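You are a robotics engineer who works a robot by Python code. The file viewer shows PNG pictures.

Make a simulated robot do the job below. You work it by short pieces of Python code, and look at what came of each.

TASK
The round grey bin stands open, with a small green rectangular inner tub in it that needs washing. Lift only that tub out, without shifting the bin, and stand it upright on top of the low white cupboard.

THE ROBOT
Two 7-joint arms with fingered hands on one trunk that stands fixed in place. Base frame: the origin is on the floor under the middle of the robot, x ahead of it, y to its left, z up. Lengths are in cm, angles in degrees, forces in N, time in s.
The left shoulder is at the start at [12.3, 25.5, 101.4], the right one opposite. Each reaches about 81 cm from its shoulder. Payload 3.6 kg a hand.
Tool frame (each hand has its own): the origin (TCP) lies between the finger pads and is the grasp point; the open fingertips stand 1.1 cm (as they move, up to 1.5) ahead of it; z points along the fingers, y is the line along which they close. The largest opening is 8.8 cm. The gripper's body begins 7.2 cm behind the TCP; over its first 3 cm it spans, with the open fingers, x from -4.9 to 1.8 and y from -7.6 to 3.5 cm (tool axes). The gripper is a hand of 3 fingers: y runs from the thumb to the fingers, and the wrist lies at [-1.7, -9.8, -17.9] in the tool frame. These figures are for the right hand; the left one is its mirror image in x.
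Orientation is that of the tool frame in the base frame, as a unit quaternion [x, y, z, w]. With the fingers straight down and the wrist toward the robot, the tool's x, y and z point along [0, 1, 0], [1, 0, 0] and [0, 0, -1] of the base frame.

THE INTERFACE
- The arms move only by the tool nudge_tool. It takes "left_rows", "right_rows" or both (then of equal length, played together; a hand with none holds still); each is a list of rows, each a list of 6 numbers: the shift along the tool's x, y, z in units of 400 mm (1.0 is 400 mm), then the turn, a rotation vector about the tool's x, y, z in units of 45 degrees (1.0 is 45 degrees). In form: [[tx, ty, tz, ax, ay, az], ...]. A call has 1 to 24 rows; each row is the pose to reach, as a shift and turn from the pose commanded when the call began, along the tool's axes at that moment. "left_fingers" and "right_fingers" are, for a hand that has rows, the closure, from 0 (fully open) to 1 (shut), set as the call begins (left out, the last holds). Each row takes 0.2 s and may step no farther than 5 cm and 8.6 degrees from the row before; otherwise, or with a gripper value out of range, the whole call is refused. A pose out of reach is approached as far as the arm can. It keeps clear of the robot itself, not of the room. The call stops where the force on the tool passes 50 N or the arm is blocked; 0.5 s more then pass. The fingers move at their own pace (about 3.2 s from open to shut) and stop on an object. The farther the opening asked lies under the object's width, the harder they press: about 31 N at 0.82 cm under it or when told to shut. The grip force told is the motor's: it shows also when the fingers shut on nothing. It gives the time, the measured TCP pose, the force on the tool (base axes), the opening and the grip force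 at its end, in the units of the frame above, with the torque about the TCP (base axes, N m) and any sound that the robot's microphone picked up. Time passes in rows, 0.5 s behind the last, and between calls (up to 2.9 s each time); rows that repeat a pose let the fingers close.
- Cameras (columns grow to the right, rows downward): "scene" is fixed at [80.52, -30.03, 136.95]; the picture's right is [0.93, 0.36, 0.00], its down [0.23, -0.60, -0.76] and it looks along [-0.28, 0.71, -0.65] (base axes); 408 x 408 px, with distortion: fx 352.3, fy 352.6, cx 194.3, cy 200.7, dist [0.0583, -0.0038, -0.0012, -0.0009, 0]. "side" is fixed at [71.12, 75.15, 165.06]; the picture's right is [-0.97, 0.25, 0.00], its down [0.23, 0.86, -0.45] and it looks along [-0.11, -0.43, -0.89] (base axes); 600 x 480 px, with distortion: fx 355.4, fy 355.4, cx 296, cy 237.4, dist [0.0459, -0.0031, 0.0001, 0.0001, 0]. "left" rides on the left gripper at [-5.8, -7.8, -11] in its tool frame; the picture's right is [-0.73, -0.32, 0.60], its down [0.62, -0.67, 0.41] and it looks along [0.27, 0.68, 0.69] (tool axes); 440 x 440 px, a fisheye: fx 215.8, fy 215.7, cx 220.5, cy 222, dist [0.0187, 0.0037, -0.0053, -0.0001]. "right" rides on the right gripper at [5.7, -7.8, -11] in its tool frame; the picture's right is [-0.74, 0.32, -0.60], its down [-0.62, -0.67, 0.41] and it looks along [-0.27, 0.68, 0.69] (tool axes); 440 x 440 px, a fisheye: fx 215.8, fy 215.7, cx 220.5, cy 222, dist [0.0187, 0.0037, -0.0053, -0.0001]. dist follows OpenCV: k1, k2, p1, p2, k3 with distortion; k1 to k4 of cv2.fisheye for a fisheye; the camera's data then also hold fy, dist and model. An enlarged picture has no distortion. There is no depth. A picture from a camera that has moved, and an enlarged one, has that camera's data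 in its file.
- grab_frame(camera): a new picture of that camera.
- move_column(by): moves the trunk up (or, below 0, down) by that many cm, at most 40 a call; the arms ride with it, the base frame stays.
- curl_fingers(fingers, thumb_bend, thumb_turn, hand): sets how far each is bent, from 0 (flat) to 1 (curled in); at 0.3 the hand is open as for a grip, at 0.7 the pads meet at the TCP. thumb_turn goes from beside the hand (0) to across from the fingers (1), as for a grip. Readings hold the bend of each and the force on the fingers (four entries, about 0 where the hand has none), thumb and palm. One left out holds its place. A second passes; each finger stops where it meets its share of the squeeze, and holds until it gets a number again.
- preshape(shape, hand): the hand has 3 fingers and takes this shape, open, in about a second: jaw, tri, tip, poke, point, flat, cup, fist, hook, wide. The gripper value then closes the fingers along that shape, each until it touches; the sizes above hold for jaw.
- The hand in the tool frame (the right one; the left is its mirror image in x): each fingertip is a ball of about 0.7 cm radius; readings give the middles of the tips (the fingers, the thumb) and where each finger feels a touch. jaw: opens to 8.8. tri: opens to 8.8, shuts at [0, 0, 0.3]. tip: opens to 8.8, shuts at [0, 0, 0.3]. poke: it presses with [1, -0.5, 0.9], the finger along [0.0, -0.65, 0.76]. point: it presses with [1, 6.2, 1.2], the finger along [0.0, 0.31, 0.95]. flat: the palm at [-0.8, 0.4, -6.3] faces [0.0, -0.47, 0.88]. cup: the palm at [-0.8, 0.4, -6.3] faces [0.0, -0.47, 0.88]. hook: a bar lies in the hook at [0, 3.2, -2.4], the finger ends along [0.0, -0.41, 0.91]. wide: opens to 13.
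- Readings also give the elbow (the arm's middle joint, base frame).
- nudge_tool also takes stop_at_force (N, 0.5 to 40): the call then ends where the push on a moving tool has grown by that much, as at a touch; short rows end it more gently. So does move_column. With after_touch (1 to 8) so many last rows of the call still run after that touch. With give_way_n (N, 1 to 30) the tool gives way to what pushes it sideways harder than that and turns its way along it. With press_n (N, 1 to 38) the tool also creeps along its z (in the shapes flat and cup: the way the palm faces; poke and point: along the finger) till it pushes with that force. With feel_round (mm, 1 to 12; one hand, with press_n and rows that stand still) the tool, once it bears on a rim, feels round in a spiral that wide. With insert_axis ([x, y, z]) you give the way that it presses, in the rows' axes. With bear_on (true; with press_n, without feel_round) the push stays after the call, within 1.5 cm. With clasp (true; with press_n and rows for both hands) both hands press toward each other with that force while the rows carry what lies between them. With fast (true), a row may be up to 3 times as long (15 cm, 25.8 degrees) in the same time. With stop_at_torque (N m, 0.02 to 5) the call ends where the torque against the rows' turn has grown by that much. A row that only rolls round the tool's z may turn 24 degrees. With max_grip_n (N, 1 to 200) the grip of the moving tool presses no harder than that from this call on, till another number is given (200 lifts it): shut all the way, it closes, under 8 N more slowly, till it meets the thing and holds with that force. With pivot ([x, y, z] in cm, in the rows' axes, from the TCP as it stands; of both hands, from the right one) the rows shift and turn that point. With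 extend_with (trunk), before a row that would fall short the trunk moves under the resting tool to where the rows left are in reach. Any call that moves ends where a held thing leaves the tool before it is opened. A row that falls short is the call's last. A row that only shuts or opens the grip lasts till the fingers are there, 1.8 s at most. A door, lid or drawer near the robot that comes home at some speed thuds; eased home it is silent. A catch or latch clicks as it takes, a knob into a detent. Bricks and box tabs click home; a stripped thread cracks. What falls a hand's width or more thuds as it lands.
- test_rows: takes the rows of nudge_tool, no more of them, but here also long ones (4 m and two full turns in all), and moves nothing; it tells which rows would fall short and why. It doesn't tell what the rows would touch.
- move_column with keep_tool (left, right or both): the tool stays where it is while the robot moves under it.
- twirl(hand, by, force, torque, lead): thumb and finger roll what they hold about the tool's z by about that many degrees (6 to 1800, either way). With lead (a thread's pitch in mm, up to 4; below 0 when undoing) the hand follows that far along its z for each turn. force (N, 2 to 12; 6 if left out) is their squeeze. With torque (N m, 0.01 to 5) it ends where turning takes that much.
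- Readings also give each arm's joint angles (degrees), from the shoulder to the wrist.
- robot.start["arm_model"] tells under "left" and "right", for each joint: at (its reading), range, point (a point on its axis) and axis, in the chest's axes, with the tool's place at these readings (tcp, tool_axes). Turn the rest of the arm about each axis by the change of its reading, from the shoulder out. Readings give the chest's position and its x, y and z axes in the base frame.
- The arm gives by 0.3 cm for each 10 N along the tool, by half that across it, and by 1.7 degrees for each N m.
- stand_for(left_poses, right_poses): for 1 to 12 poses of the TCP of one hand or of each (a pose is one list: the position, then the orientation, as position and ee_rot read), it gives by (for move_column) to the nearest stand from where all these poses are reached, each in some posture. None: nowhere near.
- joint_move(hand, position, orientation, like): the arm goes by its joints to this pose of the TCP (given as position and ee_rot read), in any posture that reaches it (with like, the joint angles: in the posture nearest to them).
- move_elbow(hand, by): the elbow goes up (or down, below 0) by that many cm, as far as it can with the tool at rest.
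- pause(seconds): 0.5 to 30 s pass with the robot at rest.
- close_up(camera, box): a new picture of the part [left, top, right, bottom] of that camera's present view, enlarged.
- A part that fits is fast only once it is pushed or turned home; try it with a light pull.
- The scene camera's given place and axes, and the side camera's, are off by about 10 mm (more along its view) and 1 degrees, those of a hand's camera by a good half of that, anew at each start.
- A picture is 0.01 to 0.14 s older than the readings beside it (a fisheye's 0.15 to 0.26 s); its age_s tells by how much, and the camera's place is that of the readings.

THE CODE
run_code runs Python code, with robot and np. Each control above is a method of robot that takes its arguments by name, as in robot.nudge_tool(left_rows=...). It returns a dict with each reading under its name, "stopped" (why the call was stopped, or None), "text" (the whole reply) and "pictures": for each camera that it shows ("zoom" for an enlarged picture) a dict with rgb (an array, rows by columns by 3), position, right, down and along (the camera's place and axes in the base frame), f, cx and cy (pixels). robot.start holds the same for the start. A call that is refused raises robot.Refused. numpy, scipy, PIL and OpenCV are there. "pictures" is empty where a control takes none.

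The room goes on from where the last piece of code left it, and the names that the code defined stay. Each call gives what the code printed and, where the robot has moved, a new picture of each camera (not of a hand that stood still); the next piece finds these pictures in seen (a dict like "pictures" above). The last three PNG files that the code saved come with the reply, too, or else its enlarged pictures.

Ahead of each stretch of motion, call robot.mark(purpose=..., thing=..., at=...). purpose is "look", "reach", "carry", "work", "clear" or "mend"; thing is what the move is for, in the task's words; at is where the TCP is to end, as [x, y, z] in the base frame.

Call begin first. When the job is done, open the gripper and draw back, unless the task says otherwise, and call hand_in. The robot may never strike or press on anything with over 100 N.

Request:
begin()

```text
The code runs in /workdir/runs/start0.
time_s: 0.0
left_position: [38.96, 44.01, 110.19]
left_ee_rot: [0.707, 0.707, -0.001, 0.0]
left_force: [-0.2, -0.2, -0.4]
left_ft_torque: [0.0, 0.0, 0.0]
left_width: 8.78
left_grasp_force: 0.1
left_shape: jaw
left_bend: [0.3, 0.3, 0.97]
left_finger forces: [0.0, 0.0, 0.0, 0.0, 0.0, 0.0]
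left_fingertips: [[-0.95, 5.14, 0.37], [1.09, 5.11, 0.32], [-0.07, -5.16, 0.16]]
left_joint angles: [36.2, 95.9, 34.8, 114.5, 103.0, -104.0, 28.8]
left_elbow: [12.85, 56.34, 106.89]
right_position: [47.18, 7.01, 109.71]
right_ee_rot: [0.707, 0.708, -0.001, 0.0]
right_force: [0.5, 0.8, -0.3]
right_ft_torque: [0.02, -0.02, 0.01]
right_width: 8.79
right_grasp_force: 0.1
right_shape: jaw
right_bend: [0.3, 0.3, 0.97]
right_finger forces: [0.0, 0.0, 0.0, 0.0, 0.0, 0.0]
right_fingertips: [[1.0, 5.11, 0.33], [-1.01, 5.14, 0.25], [0.0, -5.1, 0.08]]
right_joint angles: [130.1, -3.5, -64.0, 87.8, 74.9, -115.5, 84.9]
right_elbow: [40.16, -21.31, 115.4]
trunk travel left (down, up): [-16.0, 59.7]
chest position: [10.74, 0.13, 101.88]
chest axes: [[0.9622, -0.0001, -0.2722], [-0.0004, 1.0, -0.0016], [0.2722, 0.0016, 0.9622]]
at 0 s; pictures: scene, right, left, side
```

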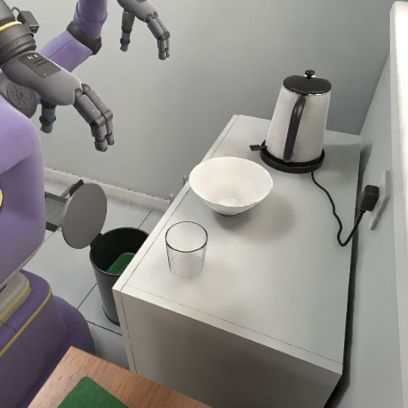

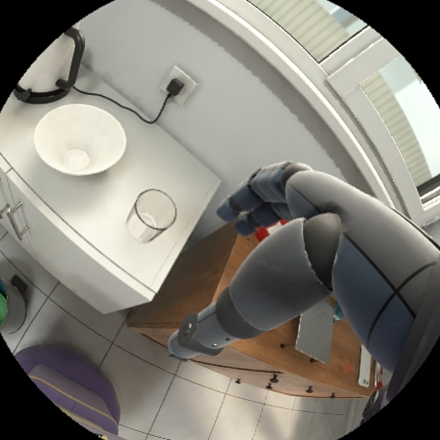

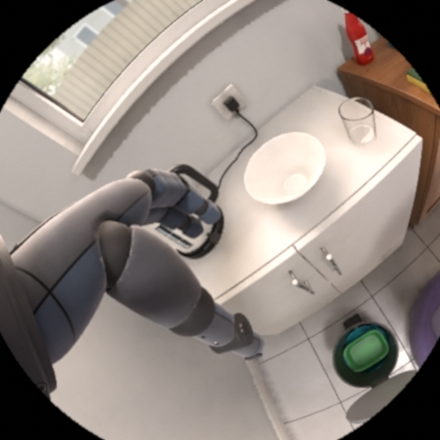

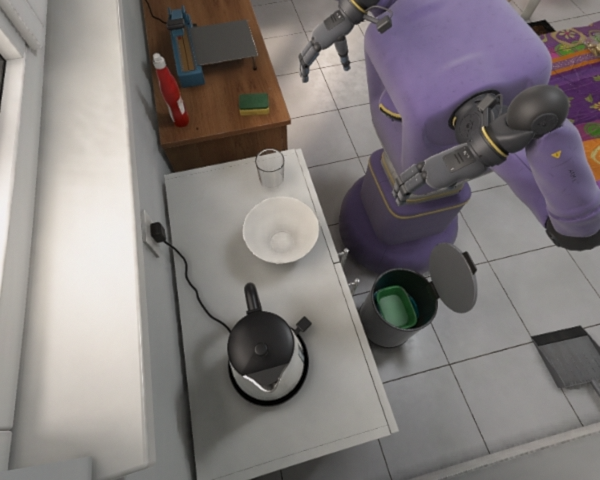

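```python
import json
print(robot.start.keys())
print(robot.start['arm_model'])
for k,v in robot.start['pictures'].items():
    print(k,{a:(b if a!='rgb' else b.shape) for a,b in v.items()})
z1=robot.close_up(camera='side',box=[350,235,490,355])
z2=robot.close_up(camera='left',box=[320,305,420,405])
z3=robot.close_up(camera='scene',box=[50,175,190,330])
for z in (z1,z2,z3):
    print({a:(b if a!='rgb' else b.shape) for a,b in z['pictures']['zoom'].items()})
```

```text
dict_keys(['stopped', 'text', 'time_s', 'left_position', 'left_ee_rot', 'left_force', 'left_ft_torque', 'left_width', 'left_grasp_force', 'left_shape', 'left_bend', 'left_finger forces', 'left_fingertips', 'left_joint angles', 'left_elbow', 'right_position', 'right_ee_rot', 'right_force', 'right_ft_torque', 'right_width', 'right_grasp_force', 'right_shape', 'right_bend', 'right_finger forces', 'right_fingertips', 'right_joint angles', 'right_elbow', 'trunk travel left (down, up)', 'chest position', 'chest axes', 'pictures', 'arm_model'])
{'left': {'at': [36.18, 95.93, 34.84, 114.55, 103.01, -103.99, 28.75], 'range': [[-66.0, 170.0], [-23.0, 147.0], [-147.0, 147.0], [2.0, 144.0], [-164.0, 164.0], [-115.0, 115.0], [-172.0, 172.0]], 'point': [[1.59, 18.5, 0.05], [1.59, 25.3, 0.06], [1.01, 34.61, 0.85], [0.61, 56.15, 5.45], [3.78, 54.4, 14.41], [10.05, 45.24, 30.54], [14.44, 45.25, 27.23]], 'axis': [[0.0004, -1.0, -0.0015], [0.8049, -0.0006, 0.5934], [0.0618, -0.9945, -0.0847], [0.9442, 0.0857, -0.3181], [-0.32, 0.4681, -0.8237], [-0.2889, -0.8762, -0.3857], [-0.7982, -0.002, 0.6024]], 'slides': [False, False, False, False, False, False, False], 'tcp': [24.38, 43.61, 16.03], 'tool_axes': [[-0.001, 1.0, 0.002], [0.9615, 0.0004, 0.2749], [0.2749, 0.0022, -0.9615]]}, 'right': {'at': [130.11, -3.53, -64.02, 87.76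, 74.89, -115.49, 84.9], 'range': [[-66.0, 170.0], [-23.0, 147.0], [-147.0, 147.0], [2.0, 144.0], [-164.0, 164.0], [-115.0, 115.0], [-172.0, 172.0]], 'point': [[1.61, -18.82, -0.01], [1.61, -25.62, -0.02], [8.73, -25.05, 6.03], [24.4, -21.1, 21.01], [23.92, -12.75, 25.85], [18.12, 4.84, 32.2], [22.51, 4.85, 28.89]], 'axis': [[0.0004, -1.0, -0.0015], [0.6472, 0.0014, -0.7623], [0.7609, 0.0609, 0.646], [-0.561, -0.4385, 0.7021], [-0.2961, 0.8983, 0.3245], [0.6001, -0.0893, 0.7949], [0.7982, 0.0017, -0.6024]], 'slides': [False, False, False, False, False, False, False], 'tcp': [32.45, 6.55, 17.69], 'tool_axes': [[-0.0011, 1.0, 0.0014], [0.9615, 0.0006, 0.2749], [0.2749, 0.0016, -0.9615]]}}
scene {'position': array([ 80.52, -30.03, 136.95]), 'right': array([0.9324, 0.3614, 0.    ]), 'down': array([ 0.2342, -0.6042, -0.7616]), 'along': array([-0.2753,  0.7101, -0.648 ]), 'f': 352.3, 'cx': 194.3, 'cy': 200.7, 'fy': 352.6, 'dist': array([ 0.0583, -0.0038, -0.0012, -0.0009,  0.    ]), 'model': 'radial', 'age_s': 0.078, 'rgb': (408, 408, 3)}
right {'position': array([ 39.29,  12.51, 120.75]), 'right': array([ 0.3187, -0.7334,  0.6005]), 'down': array([-0.665 , -0.6244, -0.4097]), 'along': array([ 0.6754, -0.2688, -0.6867]), 'f': 215.8, 'cx': 220.5, 'cy': 222.0, 'fy': 215.7, 'dist': array([ 0.0187,  0.0037, -0.0053, -0.0001]), 'model': 'fisheye', 'age_s': 0.169, 'rgb': (440, 440, 3)}
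left {'position': array([ 31.22,  38.14, 121.16]), 'right': array([-0.3178, -0.7364, -0.5973]), 'down': array([-0.6672,  0.6213, -0.411 ]), 'along': array([ 0.6737,  0.268 , -0.6887]), 'f': 215.8, 'cx': 220.5, 'cy': 222.0, 'fy': 215.7, 'dist': array([ 0.0187,  0.0037, -0.0053, -0.0001]), 'model': 'fisheye', 'age_s': 0.211, 'rgb': (440, 440, 3)}
side {'position': array([ 71.12,  75.15, 165.06]), 'right': array([-0.9678,  0.2519,  0.    ]), 'down': array([ 0.2251,  0.865 , -0.4485]), 'along': array([-0.113 , -0.434 , -0.8938]), 'f': 355.4, 'cx': 296.0, 'cy': 237.4, 'fy': 355.4, 'dist': array([ 0.0459, -0.0031,  0.0001,  0.0001,  0.    ]), 'model': 'radial', 'age_s': 0.042, 'rgb': (480, 600, 3)}
{'position': array([ 71.12,  75.15, 165.06]), 'right': array([-0.9678,  0.2519,  0.    ]), 'down': array([ 0.2251,  0.865 , -0.4485]), 'along': array([-0.113 , -0.434 , -0.8938]), 'f': 1426.1, 'cx': -192.0, 'cy': 9.6, 'age_s': 0.042, 'rgb': (479, 600, 3)}
{'position': array([ 31.22,  38.14, 121.16]), 'right': array([-0.3178, -0.7364, -0.5973]), 'down': array([-0.6672,  0.6213, -0.411 ]), 'along': array([ 0.6737,  0.268 , -0.6887]), 'f': 257.4, 'cx': -112.1, 'cy': -112.1, 'age_s': 0.211, 'rgb': (440, 440, 3)}
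{'position': array([ 80.52, -30.03, 136.95]), 'right': array([0.9324, 0.3614, 0.    ]), 'down': array([ 0.2342, -0.6042, -0.7616]), 'along': array([-0.2753,  0.7101, -0.648 ]), 'f': 933.2, 'cx': 398.5, 'cy': 67.9, 'age_s': 0.078, 'rgb': (408, 408, 3)}
at 0 s; pictures: 002_zoom.png, 003_zoom.png, 004_zoom.png
```

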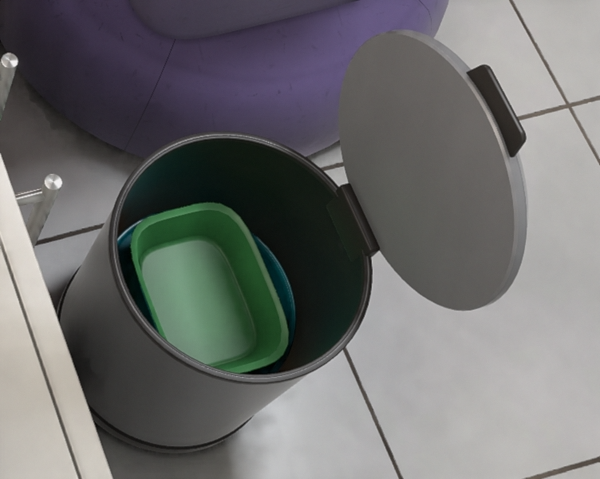

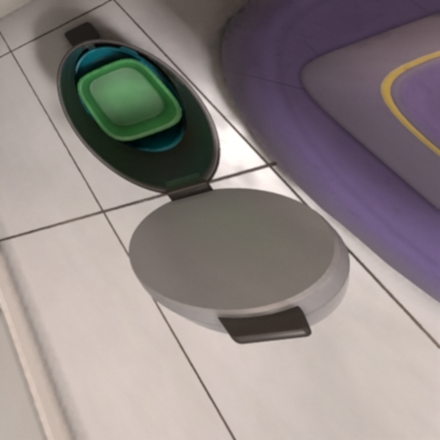

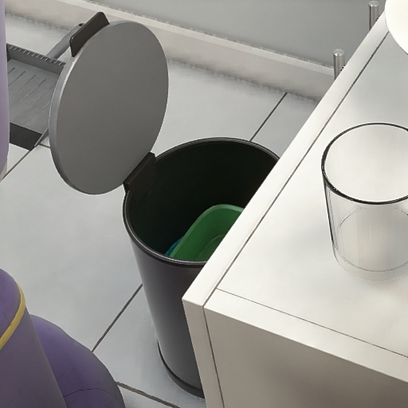

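```python
import cv2
from PIL import Image, ImageDraw
from scipy.spatial.transform import Rotation as Rot
from scipy.optimize import least_squares
def camR(c): return np.array([c['right'],c['down'],c['along']]).T
def K(c): return np.array([[c['f'],0,c['cx']],[0,c.get('fy',c['f']),c['cy']],[0,0,1.]])
def ray(c,uv):
    p=np.array(uv,float).reshape(-1,1,2)
    m=c.get('model')
    if m=='fisheye': n=cv2.fisheye.undistortPoints(p,K(c),np.array(c['dist'],float))
    elif m=='radial': n=cv2.undistortPoints(p,K(c),np.array(c['dist'],float))
    else: n=cv2.undistortPoints(p,K(c),None)
    n=n.reshape(-1,2); d=np.c_[n,np.ones(len(n))]@camR(c).T
    d/=np.linalg.norm(d,axis=1)[:,None]
    return d if len(d)>1 else d[0]
def proj(c,P):
    P=np.array(P,float).reshape(-1,3); q=(P-c['position'])@camR(c)
    m=c.get('model')
    if m=='fisheye':
        r=np.hypot(q[:,0],q[:,1]); th=np.arctan2(r,q[:,2]); k=c['dist']
        td=th*(1+k[0]*th**2+k[1]*th**4+k[2]*th**6+k[3]*th**8)
        uv=np.c_[c['f']*td*q[:,0]/r+c['cx'],c['fy']*td*q[:,1]/r+c['cy']]
    else:
        uv=cv2.projectPoints(q.reshape(-1,1,3),np.zeros(3),np.zeros(3),K(c),np.array(c['dist'],float) if m=='radial' else None)[0].reshape(-1,2)
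    return uv if len(uv)>1 else uv[0]
def onz(c,uv,z):
    d=ray(c,uv); d=np.atleast_2d(d); t=(z-c['position'][2])/d[:,2]
    P=c['position']+d*t[:,None]
    return P if len(P)>1 else P[0]
def tri(obs):
    A=np.zeros((3,3));b=np.zeros(3)
    for c,uv in obs:
        d=ray(c,uv);M=np.eye(3)-np.outer(d,d);A+=M;b+=M@c['position']
    P=np.linalg.solve(A,b)
    res=[np.linalg.norm(np.cross(P-c['position'],ray(c,uv))) for c,uv in obs]
    return P.round(2),np.round(res,2)
def save(c,name,scale=1,grid=0):
    im=Image.fromarray(np.asarray(c['rgb']).astype('uint8'))
    if scale!=1: im=im.resize((int(im.width*scale),int(im.height*scale)),Image.LANCZOS)
    im.save(name)
    return im
S0=robot.start['pictures']
Z1=z1['pictures']['zoom'];Z2=z2['pictures']['zoom'];Z3=z3['pictures']['zoom']
Z4=robot.close_up(camera='side',box=[360,258,460,338])['pictures']['zoom']
Z5=robot.close_up(camera='left',box=[330,315,400,385])['pictures']['zoom']
Z6=robot.close_up(camera='scene',box=[82,215,157,290])['pictures']['zoom']
for z in (Z4,Z5,Z6):
    print({a:(b if a!='rgb' else b.shape) for a,b in z.items()})
```

```text
{'position': array([ 71.12,  75.15, 165.06]), 'right': array([-0.9678,  0.2519,  0.    ]), 'down': array([ 0.2251,  0.865 , -0.4485]), 'along': array([-0.113 , -0.434 , -0.8938]), 'f': 2133.4, 'cx': -378.9, 'cy': -122.4, 'age_s': 0.042, 'rgb': (479, 600, 3)}
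{'position': array([ 31.22,  38.14, 121.16]), 'right': array([-0.3178, -0.7364, -0.5973]), 'down': array([-0.6672,  0.6213, -0.411 ]), 'along': array([ 0.6737,  0.268 , -0.6887]), 'f': 502.9, 'cx': -297.7, 'cy': -241.5, 'age_s': 0.211, 'rgb': (440, 440, 3)}
{'position': array([ 80.52, -30.03, 136.95]), 'right': array([0.9324, 0.3614, 0.    ]), 'down': array([ 0.2342, -0.6042, -0.7616]), 'along': array([-0.2753,  0.7101, -0.648 ]), 'f': 1925.1, 'cx': 610.3, 'cy': -77.9, 'age_s': 0.078, 'rgb': (408, 408, 3)}
at 0 s; pictures: 005_zoom.png, 006_zoom.png, 007_zoom.png
```

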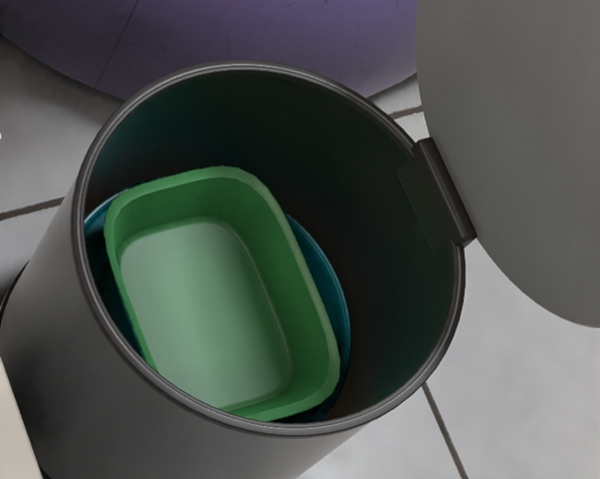

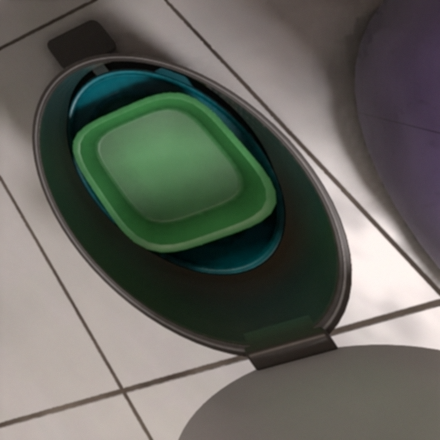

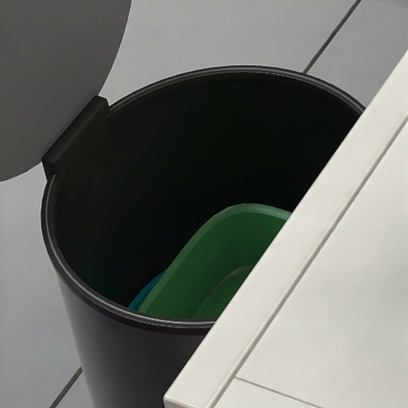

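```python
rimobs=[(Z4,[(240,66),(150,91),(95,150),(79,215),(92,290),(140,365),(215,412),(300,431),(390,400),(445,335),(461,270),(400,132),(330,85)]),
(Z5,[(110,57),(60,77),(37,130),(50,200),(100,275),(170,328),(240,351),(338,318),(347,265),(325,195),(270,118),(190,68)]),
(Z6,[(240,69),(160,82),(110,106),(48,190),(46,225),(75,285),(130,317),(200,327),(310,79),(355,105)])]
def fitcirc(obs,x0):
    def f(x):
        r=[]
        for c,p in obs:
            P=onz(c,p,x[2]); r+=list(np.hypot(P[:,0]-x[0],P[:,1]-x[1])-x[3])
        return np.array(r)
    s=least_squares(f,x0); return s.x.round(2),np.abs(s.fun).mean().round(2)
print(fitcirc(rimobs,[20,45,30,10]))
for i,j in((0,1),(0,2),(1,2)): print(i,j,fitcirc([rimobs[i],rimobs[j]],[20,45,30,10]))
tubobs=[(Z4,[(215,166),(170,175),(130,188),(108,207),(104,235),(115,280),(135,325),(245,171),(268,190),(300,255),(335,340),(341,370),(330,398),(300,411),(265,420)]),
(Z5,[(170,92),(130,103),(90,122),(74,143),(80,175),(105,215),(135,244),(165,252),(215,241),(260,222),(276,203),(268,180),(240,137),(205,100)]),
(Z6,[(250,203),(222,209),(200,230),(170,268),(140,305),(285,210)])]
def sdrr(P,x):
    cx,cy,z,a,b,r,th=x
    d=P[:,:2]-[cx,cy]; c_,s_=np.cos(th),np.sin(th)
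    u=np.abs(d@[c_,s_])-(a-r); v=np.abs(d@[-s_,c_])-(b-r)
    return np.hypot(np.maximum(u,0),np.maximum(v,0))+np.minimum(np.maximum(u,v),0)-r
def fitrr(obs,x0):
    def f(x):
        return np.concatenate([sdrr(onz(c,p,x[2]),x) for c,p in obs])
    s=least_squares(f,x0); x=s.x.copy(); return x.round(3),np.degrees(x[6]).round(1),np.abs(s.fun).mean().round(2)
x0=[20,45,15,5,7,2,0]
print(fitrr(tubobs,x0))
for i,j in((0,1),(0,2),(1,2)): print(i,j,fitrr([tubobs[i],tubobs[j]],x0))
```

```text
(array([20.96, 45.65, 33.32, 12.19]), np.float64(0.62))
0 1 (array([19.85, 45.1 , 28.96, 12.64]), np.float64(0.45))
0 2 (array([20.82, 46.41, 32.88, 12.12]), np.float64(0.14))
1 2 (array([21.44, 44.41, 35.26, 11.93]), np.float64(0.37))
(array([ 2.0681e+01,  4.5656e+01,  2.0028e+01,  6.5240e+00,  9.3060e+00,
        3.9310e+00, -8.0000e-03]), np.float64(-0.4), np.float64(0.57))
0 1 (array([ 1.9881e+01,  4.5265e+01,  1.6017e+01,  6.7480e+00,  9.3840e+00,
        3.7650e+00, -1.5000e-02]), np.float64(-0.9), np.float64(0.45))
0 2 (array([ 2.0932e+01,  4.6548e+01,  2.0508e+01,  6.5560e+00,  8.8570e+00,
        4.0130e+00, -8.0000e-03]), np.float64(-0.4), np.float64(0.1))
1 2 (array([ 2.1078e+01,  4.4422e+01,  2.2046e+01,  6.3630e+00,  9.4330e+00,
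        4.4210e+00, -3.0000e-02]), np.float64(-1.7), np.float64(0.24))
at 0 s; pictures: none, as the robot has not moved
```

```python
def tcp(r,h): return np.array(r[h+'_position']),Rot.from_quat(r[h+'_ee_rot']).as_matrix()
def tipsW(r,h):
    p,R=tcp(r,h); return np.array(r[h+'_fingertips'])@R.T+p
for h in('left','right'):
    print(h,tipsW(robot.start,h))
    for cn in('scene','side'): print(cn,proj(S0[cn],tipsW(robot.start,h)).round(1))
save(S0['scene'],'a.png',2.5);save(S0['side'],'b.png',2);save(S0['left'],'c.png',2.5)
```

```text
left [[ 44.09947247  43.05947247 109.8140743 ]
 [ 44.06954118  45.09954118 109.8612312 ]
 [ 33.79977892  43.93977892 110.03739777]]
scene [[160.5  57.1]
 [164.2  53.9]
 [121.6  48.9]]
side [[393.2 188.7]
 [397.5 197.4]
 [447.4 180. ]]
right [[ 52.28810927   8.01674874 109.37136052]
 [ 52.32106519   6.00690828 109.45415691]
 [ 42.07989719   7.00268347 109.63721372]]
scene [[109.7 142.8]
 [102.4 149.1]
 [ 47.4 131.4]]
side [[301.8  72.1]
 [299.4  65.9]
 [343.7  60.1]]
at 0 s; pictures: a.png, b.png, c.png
```

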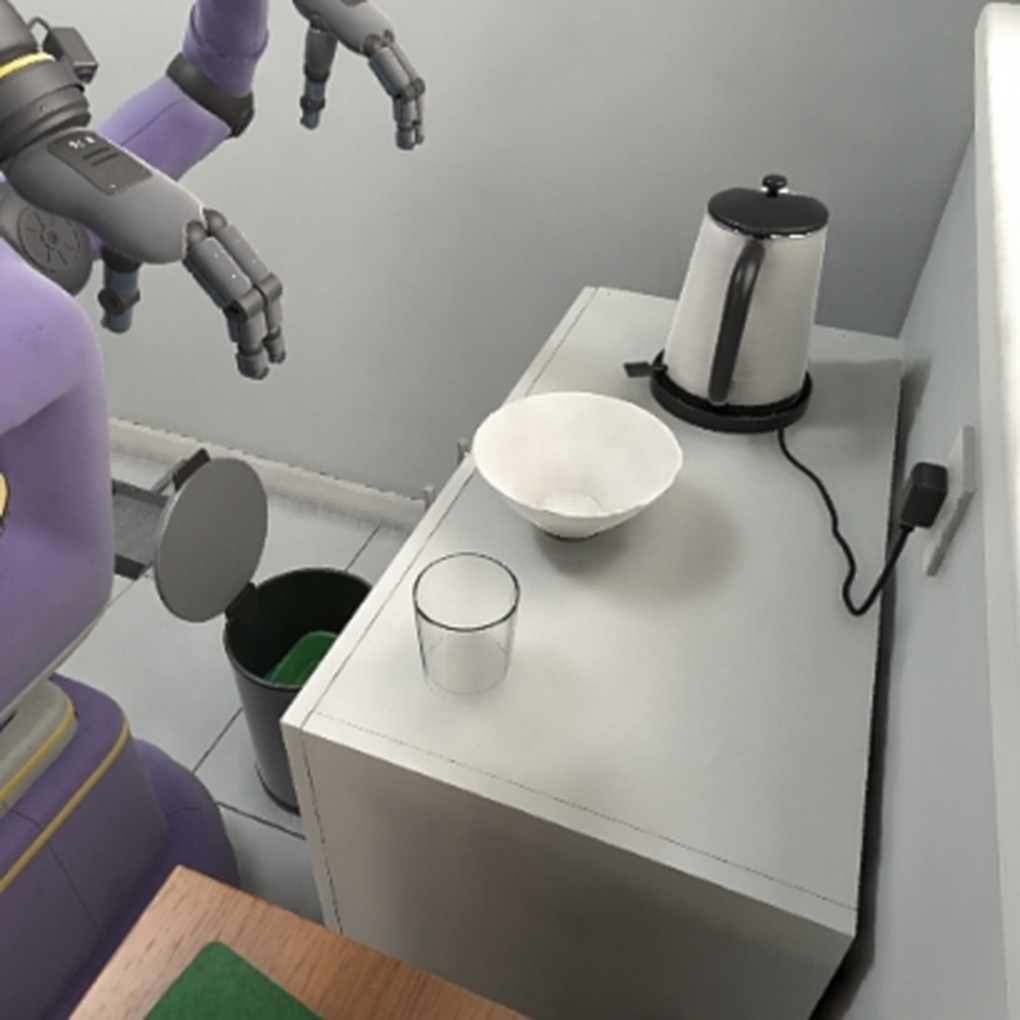

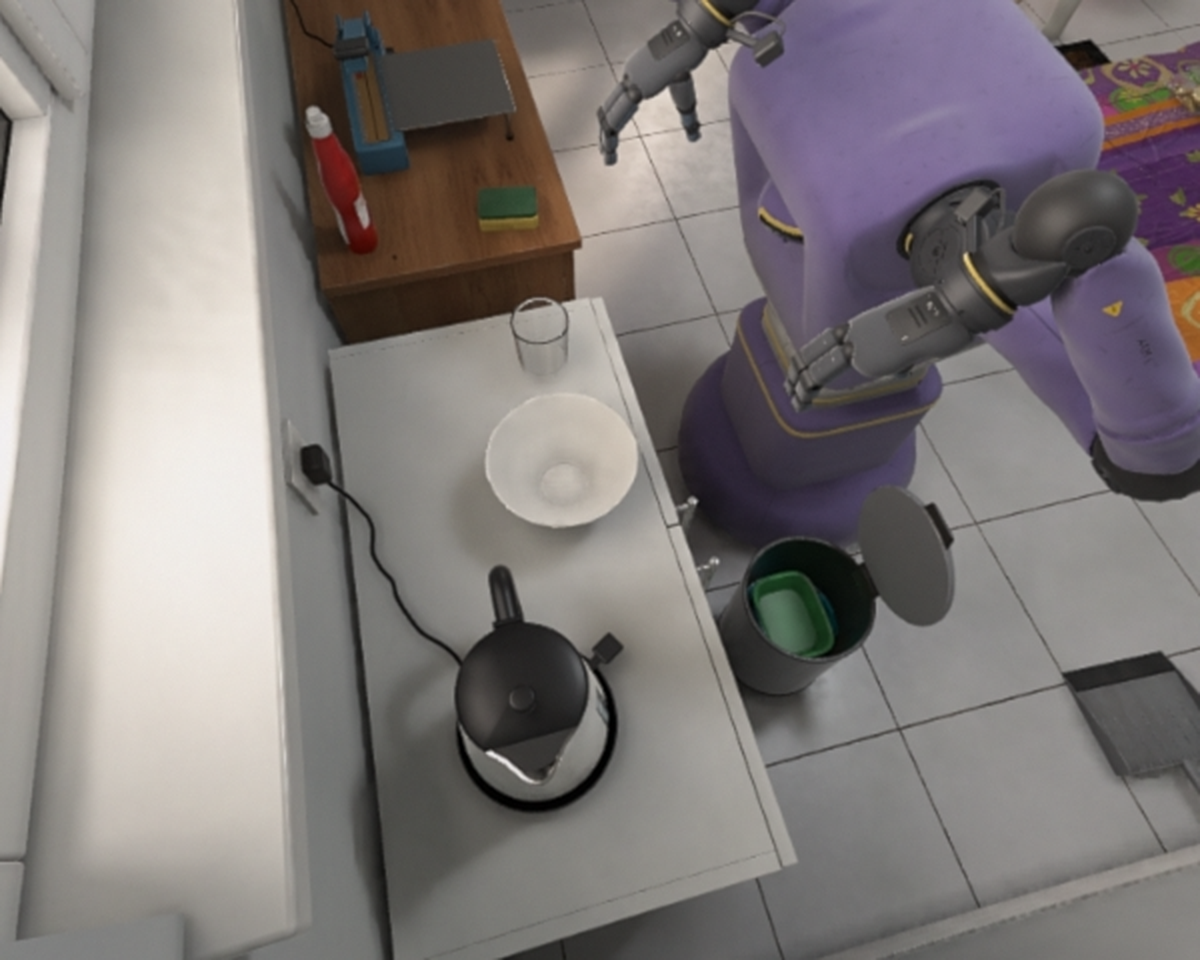

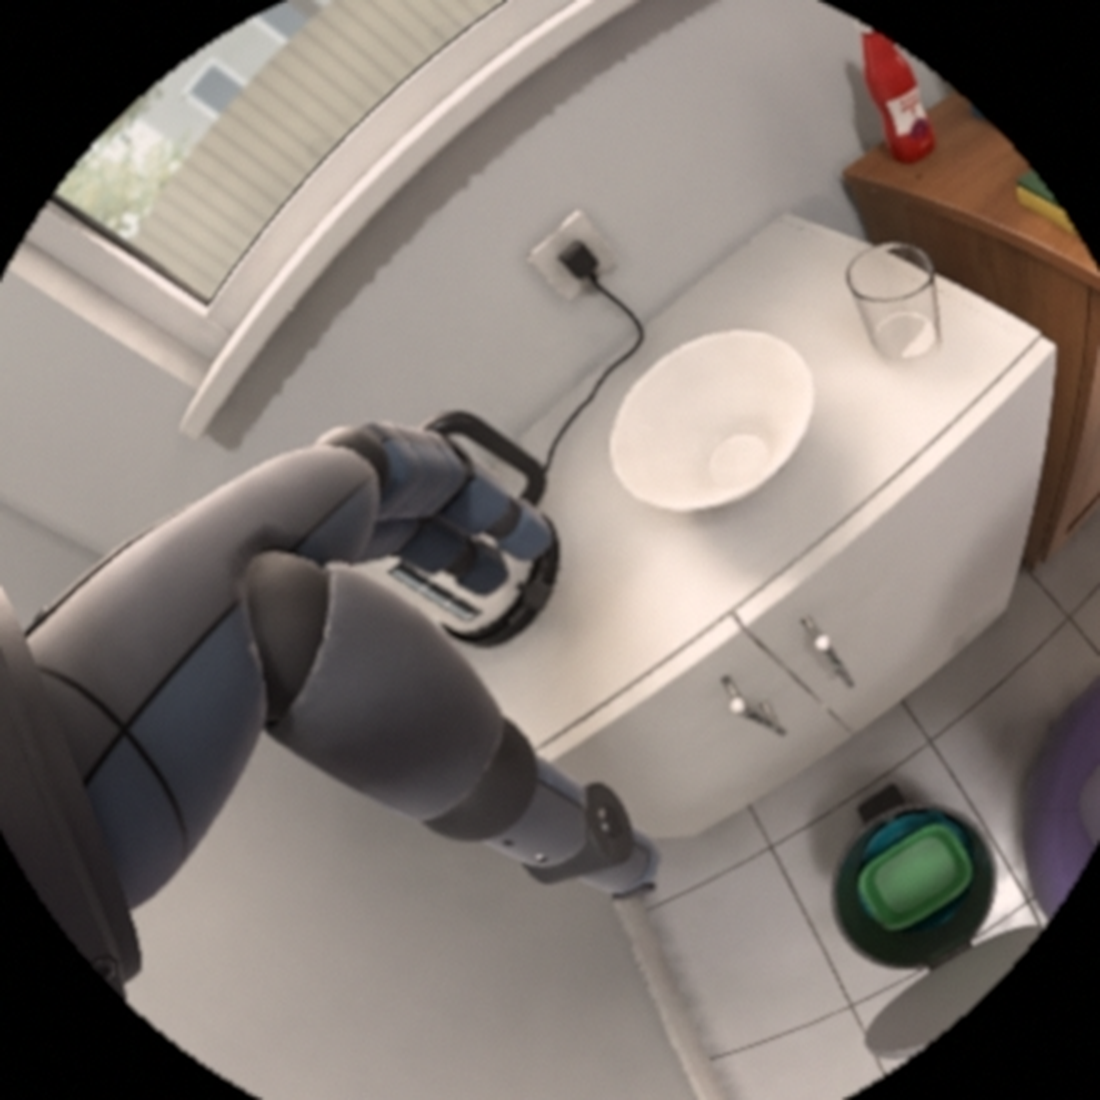

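```python
save(S0['right'],'d.png',2.5)
Z7=robot.close_up(camera='side',box=[280,20,380,100])['pictures']['zoom']; save(Z7,'e.png')
Z8=robot.close_up(camera='scene',box=[30,20,180,170])['pictures']['zoom']; save(Z8,'f.png',2)
```

```text
at 0 s; pictures: d.png, e.png, f.png
```

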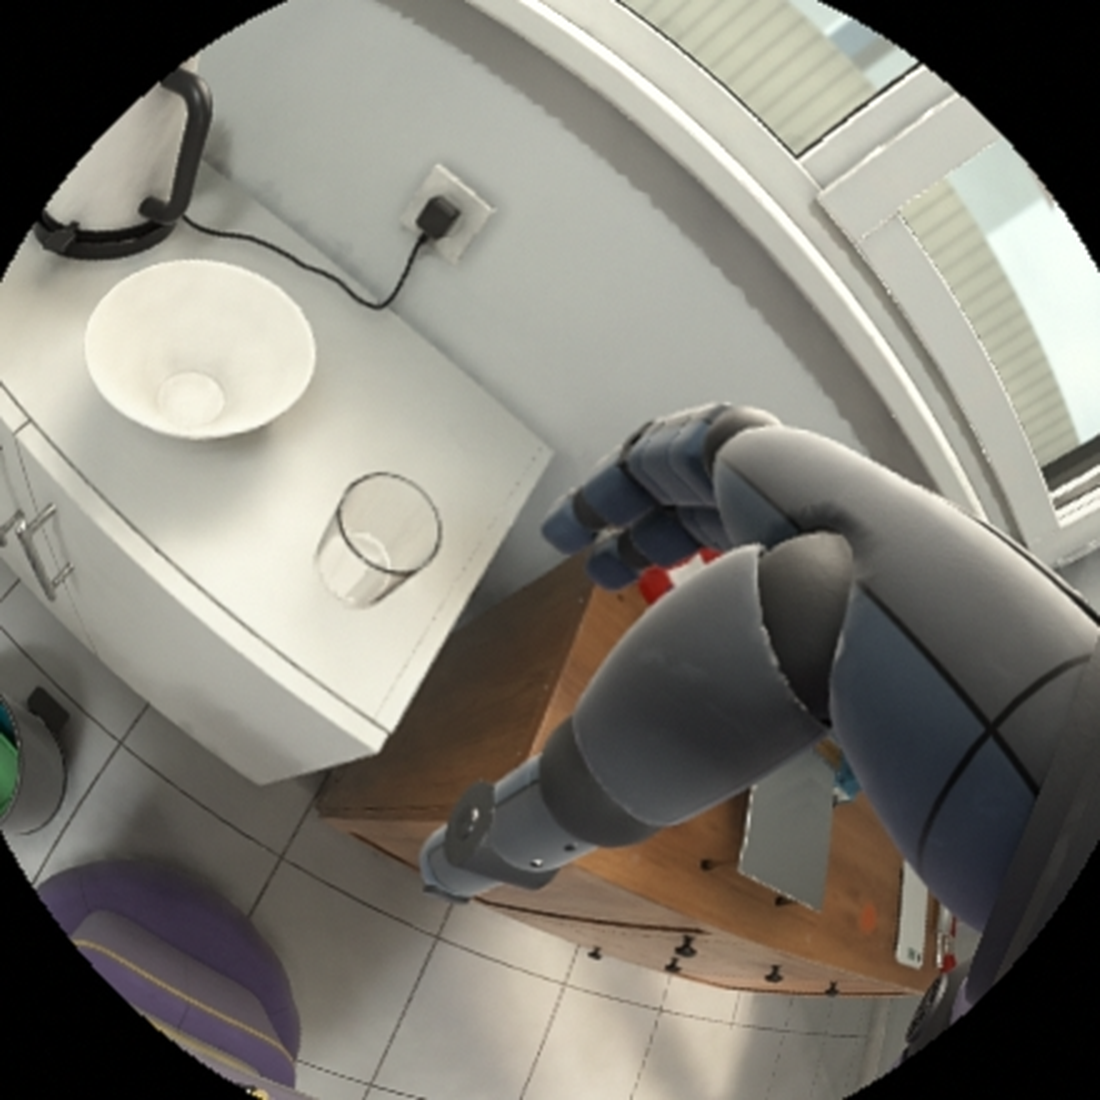

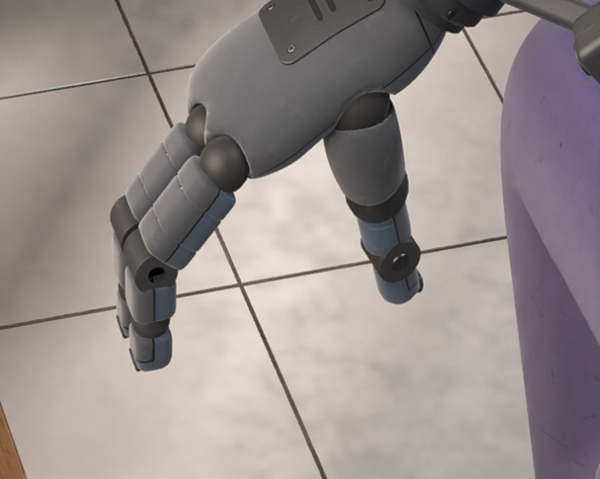

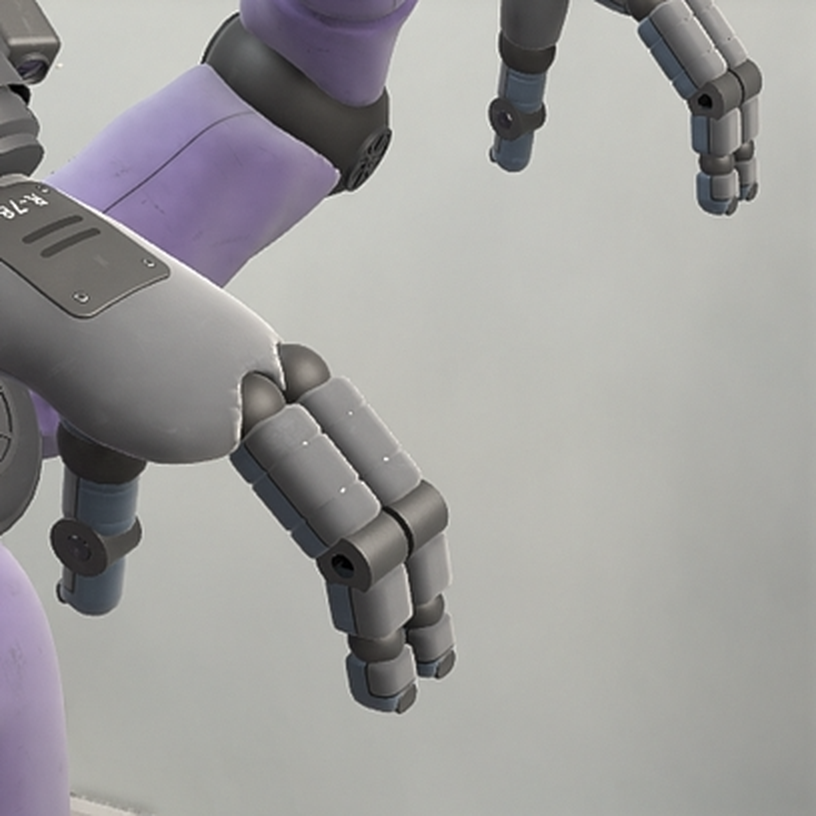

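```python
sc={'scene':2.5,'side':2,'left':2.5,'right':2.5}
def o(cn,u,v): return (cn,S0[cn],((u+.5)/sc[cn]-.5,(v+.5)/sc[cn]-.5))
pts={
'A':[o('scene',281,720),o('side',602,298),o('left',1055,346),o('right',379,751)],
'B':[o('scene',855,936),o('side',329,350),o('left',788,214),o('right',553,453)],
'C':[o('scene',586,287),o('side',797,862)],
'gap':[o('side',668,526),o('left',734,614),o('right',29,424)],
'h1':[o('side',693,501),o('left',821,642),o('scene',462,442)],
'h2':[o('side',714,562),o('left',737,706),o('scene',428,488)],
'knob':[o('scene',775,181),o('side',521,698)],
'bowl':[o('side',563,484),o('left',740,458),o('right',191,398)],
'glass':[o('scene',467,591),o('side',540,321),o('left',891,271),o('right',389,523)],
'desk':[o('scene',180,865),o('side',581,241)],
'desk2':[o('side',320,290),o('left',845,173)],
}
for k,v in pts.items(): print(k,tri([(c,uv) for _,c,uv in v]))
floor=[o('side',901,730),o('side',977,523),o('side',678,220),o('side',718,314),o('side',640,137),
o('left',773,846),o('left',930,739),o('left',1070,618),o('left',853,1005),o('left',1031,898),o('right',122,742),o('right',284,858),o('right',437,936)]
for cn,c,uv in floor: print(cn,onz(c,uv,0).round(1))
```

```text
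A (array([50.93,  2.74, 79.56]), array([0.22, 1.41, 1.05, 0.4 ]))
B (array([92.89,  2.24, 79.49]), array([0.18, 1.35, 1.22, 0.7 ]))
C (array([51.41, 82.83, 78.86]), array([0.53, 0.53]))
gap (array([52.69, 42.46, 79.18]), array([0.6 , 0.82, 0.29]))
h1 (array([48.2 , 39.48, 78.93]), array([0.85, 3.07, 2.63]))
h2 (array([46.3 , 45.87, 70.23]), array([0.74, 2.81, 2.91]))
knob (array([ 74.83,  63.85, 103.28]), array([0.48, 0.48]))
bowl (array([64.59, 33.4 , 80.57]), array([0.9 , 1.13, 0.39]))
glass (array([62.37, 12.49, 88.82]), array([0.1 , 1.11, 1.09, 0.14]))
desk (array([50.6 , -9.06, 78.33]), array([0.63, 0.63]))
desk2 (array([ 93.03, -10.57,  78.48]), array([1.38, 1.38]))
side [ 0.9 71.9  0. ]
side [-38.8  31.9   0. ]
side [  1.6 -85.2   0. ]
side [  1.5 -46.8   0. ]
side [   2.7 -124.4    0. ]
left [41.  68.2  0. ]
left [41.2 28.4  0. ]
left [ 40.3 -11.7   0. ]
left [ 0.6 68.6  0. ]
left [ 0.4 28.   0. ]
right [41.9 30.2  0. ]
right [ 41.7 -10.3   0. ]
right [ 41.7 -49.6   0. ]
at 0 s; pictures: none, as the robot has not moved
```

```python
pts['h1']=[o('side',693,501),o('left',821,642),o('scene',428,488)]
pts['h2']=[o('side',714,562),o('left',737,706),o('scene',462,442)]
fidx=[np.round((onz(c,uv,0)[:2]-[1.3,30])/40) for cn,c,uv in floor]
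TL=tipsW(robot.start,'left');TR=tipsW(robot.start,'right')
known=[('side',Z7,(152,354),TR[0]),('side',Z7,(400,287),TR[2])]+[('scene',Z8,((u+.5)/2-.5,(v+.5)/2-.5),P) for (u,v),P in zip([(715,197),(741,184),(513,153),(431,655),(381,686),(95,590)],list(TL)+list(TR))]
cams=['scene','side','left','right']
def corr(c,d):
    c=dict(c);R=camR(c);R2=R@Rot.from_rotvec(np.radians(d[3:])).as_matrix()
    c['position']=c['position']+R@d[:3];c['right'],c['down'],c['along']=R2.T;return c
names=list(pts)
def unpack(x): return {cn:x[6*i:6*i+6] for i,cn in enumerate(cams)},x[24:28],x[28:].reshape(-1,3)
def fba(x):
    D,g,P=unpack(x);r=[]
    for cn in cams:
        s=1 if cn in('scene','side') else .55
        r+=list(D[cn][:3]/(np.array([.7,.7,1.2])*s))+list(D[cn][3:]/(.7*s))
    for n,p in zip(names,P):
        for cn,c,uv in pts[n]: r+=list((proj(corr(c,D[cn]),p)-uv)/.7)
    for (cn,c,uv),ij in zip(floor,fidx):
        a=g[3];p=g[:2]+g[2]*np.array([[np.cos(a),-np.sin(a)],[np.sin(a),np.cos(a)]])@ij
        r+=list((proj(corr(c,D[cn]),[p[0],p[1],0])-uv)/.7)
    for cn,c,uv,p in known: r+=list((proj(corr(c,D[cn]),p)-uv)/(c['f']/350*1.0))
    r+=[(P[0,2]-P[i,2])/.1 for i in(1,2,3)]
    return np.array(r)
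x0=np.r_[np.zeros(24),1.3,30,40,0,np.concatenate([tri([(c,uv) for _,c,uv in pts[n]])[0] for n in names])]
s=least_squares(fba,x0,loss='soft_l1');D,g,P=unpack(s.x)
print({k:v.round(2) for k,v in D.items()},g,np.sqrt((s.fun**2).mean()))
for n,p in zip(names,P): print(n,p.round(1))
C4,C5,C6=corr(Z4,D['side']),corr(Z5,D['left']),corr(Z6,D['scene'])
rim2=[(c,p) for c,(_,p) in zip((C4,C5,C6),rimobs)];tub2=[(c,p) for c,(_,p) in zip((C4,C5,C6),tubobs)]
np.set_printoptions(suppress=True,precision=2)
print(fitcirc(rim2,[20,45,30,10]));print(fitrr(tub2,[20,45,15,5,7,2,0]))
for i,j in((0,1),(0,2),(1,2)): print(i,j,fitcirc([rim2[i],rim2[j]],[20,45,30,10]),fitrr([tub2[i],tub2[j]],[20,45,15,5,7,2,0]))
```

```text
{'scene': array([ 0.34,  0.45, -0.08,  0.34, -0.14, -0.9 ]), 'side': array([-0.21,  0.  , -0.55,  0.86, -0.4 ,  0.13]), 'left': array([-0.11, -0.26,  0.25, -0.16, -0.61, -0.08]), 'right': array([ 0.35, -0.54,  0.46, -0.42,  0.1 , -0.17])} [1.65719051e+00 2.91589545e+01 4.00761505e+01 1.30078975e-03] 0.5533265851572517
A [51.6  2.3 80.1]
B [93.3  2.1 80.2]
C [51.7 81.4 80.1]
gap [53.1 41.9 80.1]
h1 [47.8 37.4 75.6]
h2 [47.8 46.6 75.5]
knob [ 74.9  63.  104.1]
bowl [65.  33.  81.2]
glass [62.9 12.1 89.3]
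desk [51.7 -9.9 80.2]
desk2 [ 93.9 -11.   79.3]
(array([22.05, 44.76, 34.99, 11.99]), np.float64(0.17))
(array([22.05, 44.76, 22.58,  6.41,  9.06,  4.19, -0.01]), np.float64(-0.3), np.float64(0.19))
0 1 (array([21.88, 44.68, 34.62, 12.05]), np.float64(0.15)) (array([22.01, 44.73, 22.63,  6.49,  9.05,  4.43,  0.01]), np.float64(0.4), np.float64(0.19))
0 2 (array([22.26, 44.75, 35.12, 11.92]), np.float64(0.09)) (array([22.38, 44.71, 23.04,  6.32,  8.81,  3.69, -0.01]), np.float64(-0.4), np.float64(0.09))
1 2 (array([21.97, 44.85, 34.85, 12.05]), np.float64(0.2)) (array([21.83, 44.98, 22.02,  6.47,  9.35,  4.51, -0.01]), np.float64(-0.6), np.float64(0.14))
at 0 s; pictures: none, as the robot has not moved
```

```python
C0={cn:corr(S0[cn],D[cn]) for cn in cams}
C1,C2,C3=corr(Z1,D['side']),corr(Z2,D['left']),corr(Z3,D['scene'])
# tub floor
fl=[(C4,[(200,218),(160,225),(128,240),(120,262),(135,310),(228,226),(250,262),(275,320),(292,365),(283,392),(250,404)]),
(C5,[(170,108),(130,120),(98,138),(96,160),(120,198),(150,221),(200,213),(240,196),(240,170),(215,132),(190,110)])]
print('floor',fitrr(fl,[22,45,16,5,7,2,0]))
teal=[(C4,[(288,214),(320,250),(343,295),(351,335),(345,380),(85,218),(105,201),(125,190)]),(C5,[(120,70),(85,83),(68,115),(72,150),(170,258),(205,273),(245,272),(278,245),(284,210),(272,170)]),(C6,[(128,307),(145,285),(165,270)])]
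print('teal',fitcirc(teal,[22,45,16,10]))
print('lid tab',tri([(C1,(486,65)),(C2,(310,333))]),tri([(C1,(525,137)),(C2,(237,342)),(C3,(102,12))]))
print('hinge',tri([(C4,(428,139)),(C5,(336,346)),(C6,(48,156))]),tri([(C4,(474,237)),(C5,(256,368)),(C6,(103,97))]))
def oc(cn,u,v): return (C0[cn],((u+.5)/sc[cn]-.5,(v+.5)/sc[cn]-.5))
print('sill',tri([oc('left',181,428),oc('side',308,925)]))
print('plug',tri([oc('left',578,260),oc('side',314,463),oc('scene',925,495),oc('right',438,217)]))
print('cordlow',tri([oc('left',641,335),oc('scene',856,612),oc('right',378,306)]))
print('lever',tri([oc('scene',638,369),oc('side',607,648)]))
def circ(l): return [(C0[cn],[((u+.5)/sc[cn]-.5,(v+.5)/sc[cn]-.5) for u,v in p]) for cn,p in l]
print('bowl',fitcirc(circ([('side',[(486,460),(560,393),(637,458),(562,527)]),('scene',[(472,450),(575,392),(682,460),(580,517)]),('right',[(85,345),(190,260),(315,350),(200,438)])]),[65,33,88,10]))
print('glass',fitcirc(circ([('side',[(511,321),(540,298),(569,321),(540,343)]),('scene',[(414,592),(467,553),(520,592),(467,630)]),('right',[(337,520),(385,473),(442,528),(395,572)])]),[63,12,88,4]))
def ortho(c,x0,x1,y0,y1,z,k=10):
    xs=np.arange(x1,x0,-1/k);ys=np.arange(y1,y0,-1/k)
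    X,Y=np.meshgrid(xs,ys,indexing='ij');uv=proj(c,np.c_[X.ravel(),Y.ravel(),np.full(X.size,z)]).astype('float32')
    im=cv2.remap(np.asarray(c['rgb']).astype('uint8'),uv[:,0].reshape(X.shape),uv[:,1].reshape(X.shape),cv2.INTER_CUBIC)
    im=Image.fromarray(im);d=ImageDraw.Draw(im)
    for x in range(int(np.ceil(x0/5))*5,int(x1)+1,5): d.line([(0,(x1-x)*k),(im.width,(x1-x)*k)],fill=(255,120,120));d.text((2,(x1-x)*k),str(x),fill=(255,255,0))
    for y in range(int(np.ceil(y0/5))*5,int(y1)+1,5): d.line([((y1-y)*k,0),((y1-y)*k,im.height)],fill=(120,120,255));d.text(((y1-y)*k,2),str(y),fill=(255,255,0))
    return im
ortho(C0['side'],45,100,-5,90,80).save('a.png');ortho(C0['scene'],45,100,-5,90,80).save('b.png')
qd=[0.7071,0.7071,0,0]
print(robot.stand_for(left_poses=[[28,44.75,20]+qd]))
print(robot.stand_for(left_poses=[[28,44.75,20]+qd,[28,44.75,50]+qd]))
print(robot.stand_for(left_poses=[[84,13,85]+qd,[84,13,100]+qd]))
```

```text
floor (array([21.92, 44.7 , 17.46,  4.76,  7.08,  3.13, -0.02]), np.float64(-1.0), np.float64(0.19))
teal (array([21.93, 44.62, 16.81, 10.44]), np.float64(0.13))
lid tab (array([ 7.18, 41.63, 61.95]), array([0.2, 0.2])) (array([ 7.33, 48.11, 61.94]), array([0.11, 0.34, 0.38]))
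hinge (array([10.22, 41.56, 36.62]), array([0.15, 0.47, 0.42])) (array([10.13, 48.28, 36.28]), array([0.17, 0.48, 0.54]))
sill (array([ 88.28,  74.35, 117.79]), array([0.37, 0.37]))
plug (array([92.7 , 30.05, 94.46]), array([0.18, 0.19, 0.08, 0.05]))
cordlow (array([91.42, 30.1 , 81.08]), array([0.05, 0.11, 0.06]))
lever (array([65.3 , 56.14, 84.2 ]), array([0., 0.]))
bowl (array([64.96, 33.01, 88.79,  9.44]), np.float64(0.07))
glass (array([62.94, 12.1 , 89.54,  3.96]), np.float64(0.06))
{'stopped': None, 'text': 'by: -10.0', 'by': -10.0, 'pictures': {}}
{'stopped': None, 'text': 'by: -10.0', 'by': -10.0, 'pictures': {}}
{'stopped': None, 'text': 'by: None', 'by': None, 'pictures': {}}
at 0 s; pictures: scene, side, a.png, b.png
```

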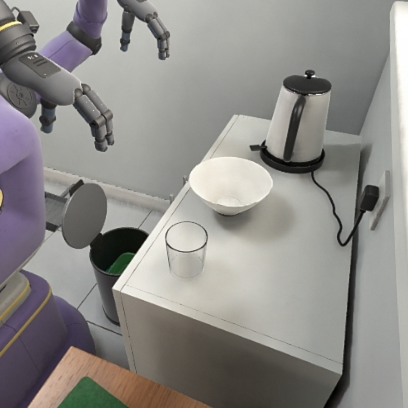

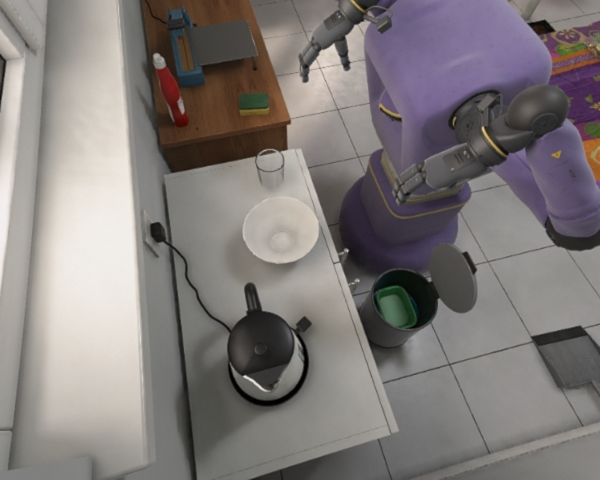

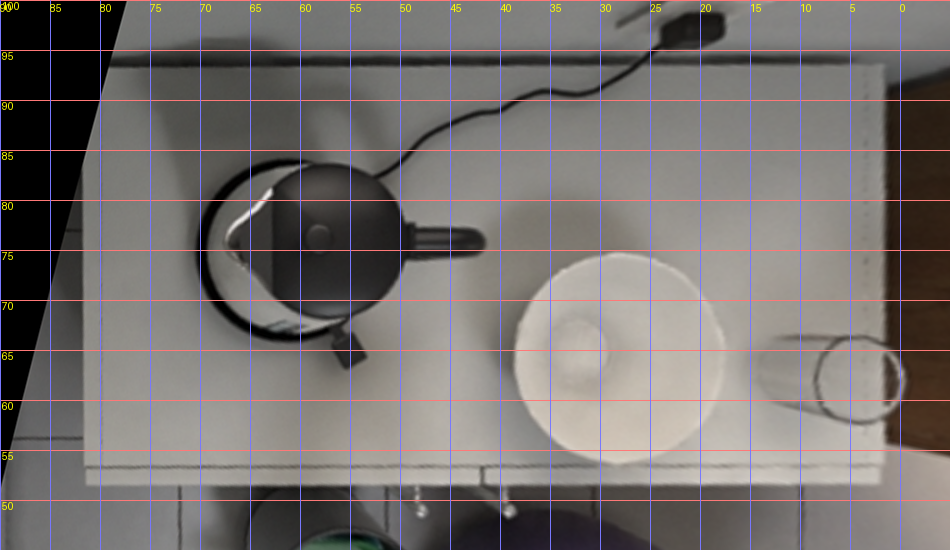

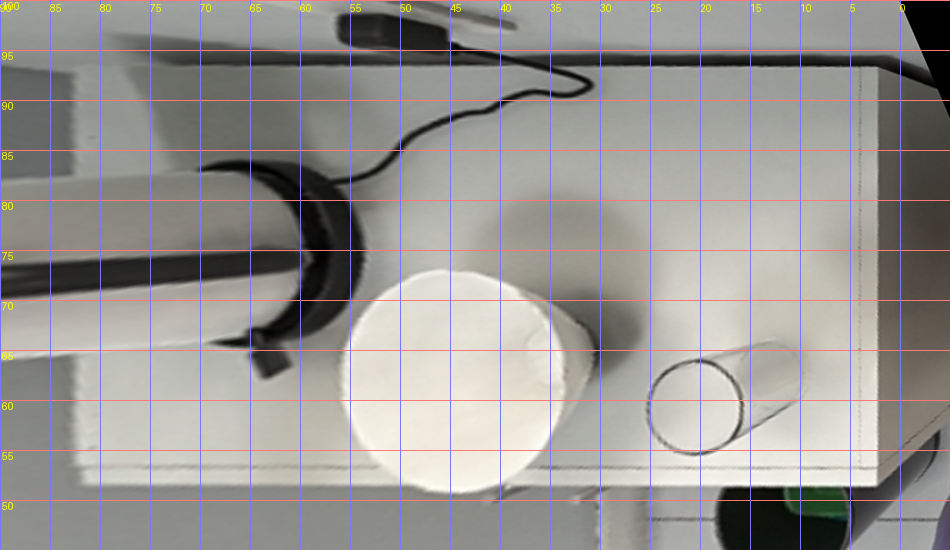

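```python
Rd=np.array([[0,1,0],[1,0,0],[0,0,-1.]]).T
def Rt(yaw,pitch=0,roll=0):
    # pitch>0: fingers lean forward (wrist back)
    return Rot.from_euler('z',yaw,degrees=True).as_matrix()@Rot.from_euler('y',-pitch,degrees=True).as_matrix()@Rot.from_euler('x',roll,degrees=True).as_matrix()@Rd
def pose(p,R): return [float(a) for a in p]+[float(a) for a in Rot.from_matrix(R).as_quat()]
def place(c,yaw,z=84,off=6): return np.array([c[0]+off*np.cos(np.radians(yaw)),c[1]+off*np.sin(np.radians(yaw)),z])
for c in [(74.5,13),(75.5,13),(76.5,14),(78,14),(59,71),(60,73)]:
    for yaw in ([-30,-15,0,15] if c[0]>70 else [-15,0,20,45,90]):
        print(c,yaw,[robot.stand_for(left_poses=[pose(place(c,yaw,z),Rt(yaw))])['by'] for z in(84,98)])
```

```text
(74.5, 13) -30 [-10.0, None]
(74.5, 13) -15 [-10.0, None]
(74.5, 13) 0 [-10.0, None]
(74.5, 13) 15 [-10.0, None]
(75.5, 13) -30 [None, None]
(75.5, 13) -15 [-10.0, None]
(75.5, 13) 0 [-10.0, None]
(75.5, 13) 15 [-10.0, None]
(76.5, 14) -30 [None, None]
(76.5, 14) -15 [None, None]
(76.5, 14) 0 [None, None]
(76.5, 14) 15 [None, None]
(78, 14) -30 [None, None]
(78, 14) -15 [None, None]
(78, 14) 0 [None, None]
(78, 14) 15 [None, None]
(59, 71) -15 [None, None]
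(59, 71) 0 [None, None]
(59, 71) 20 [None, None]
(59, 71) 45 [None, None]
(59, 71) 90 [None, None]
(60, 73) -15 [None, None]
(60, 73) 0 [None, None]
(60, 73) 20 [None, None]
(60, 73) 45 [None, None]
(60, 73) 90 [None, None]
at 0 s; pictures: scene, side
```

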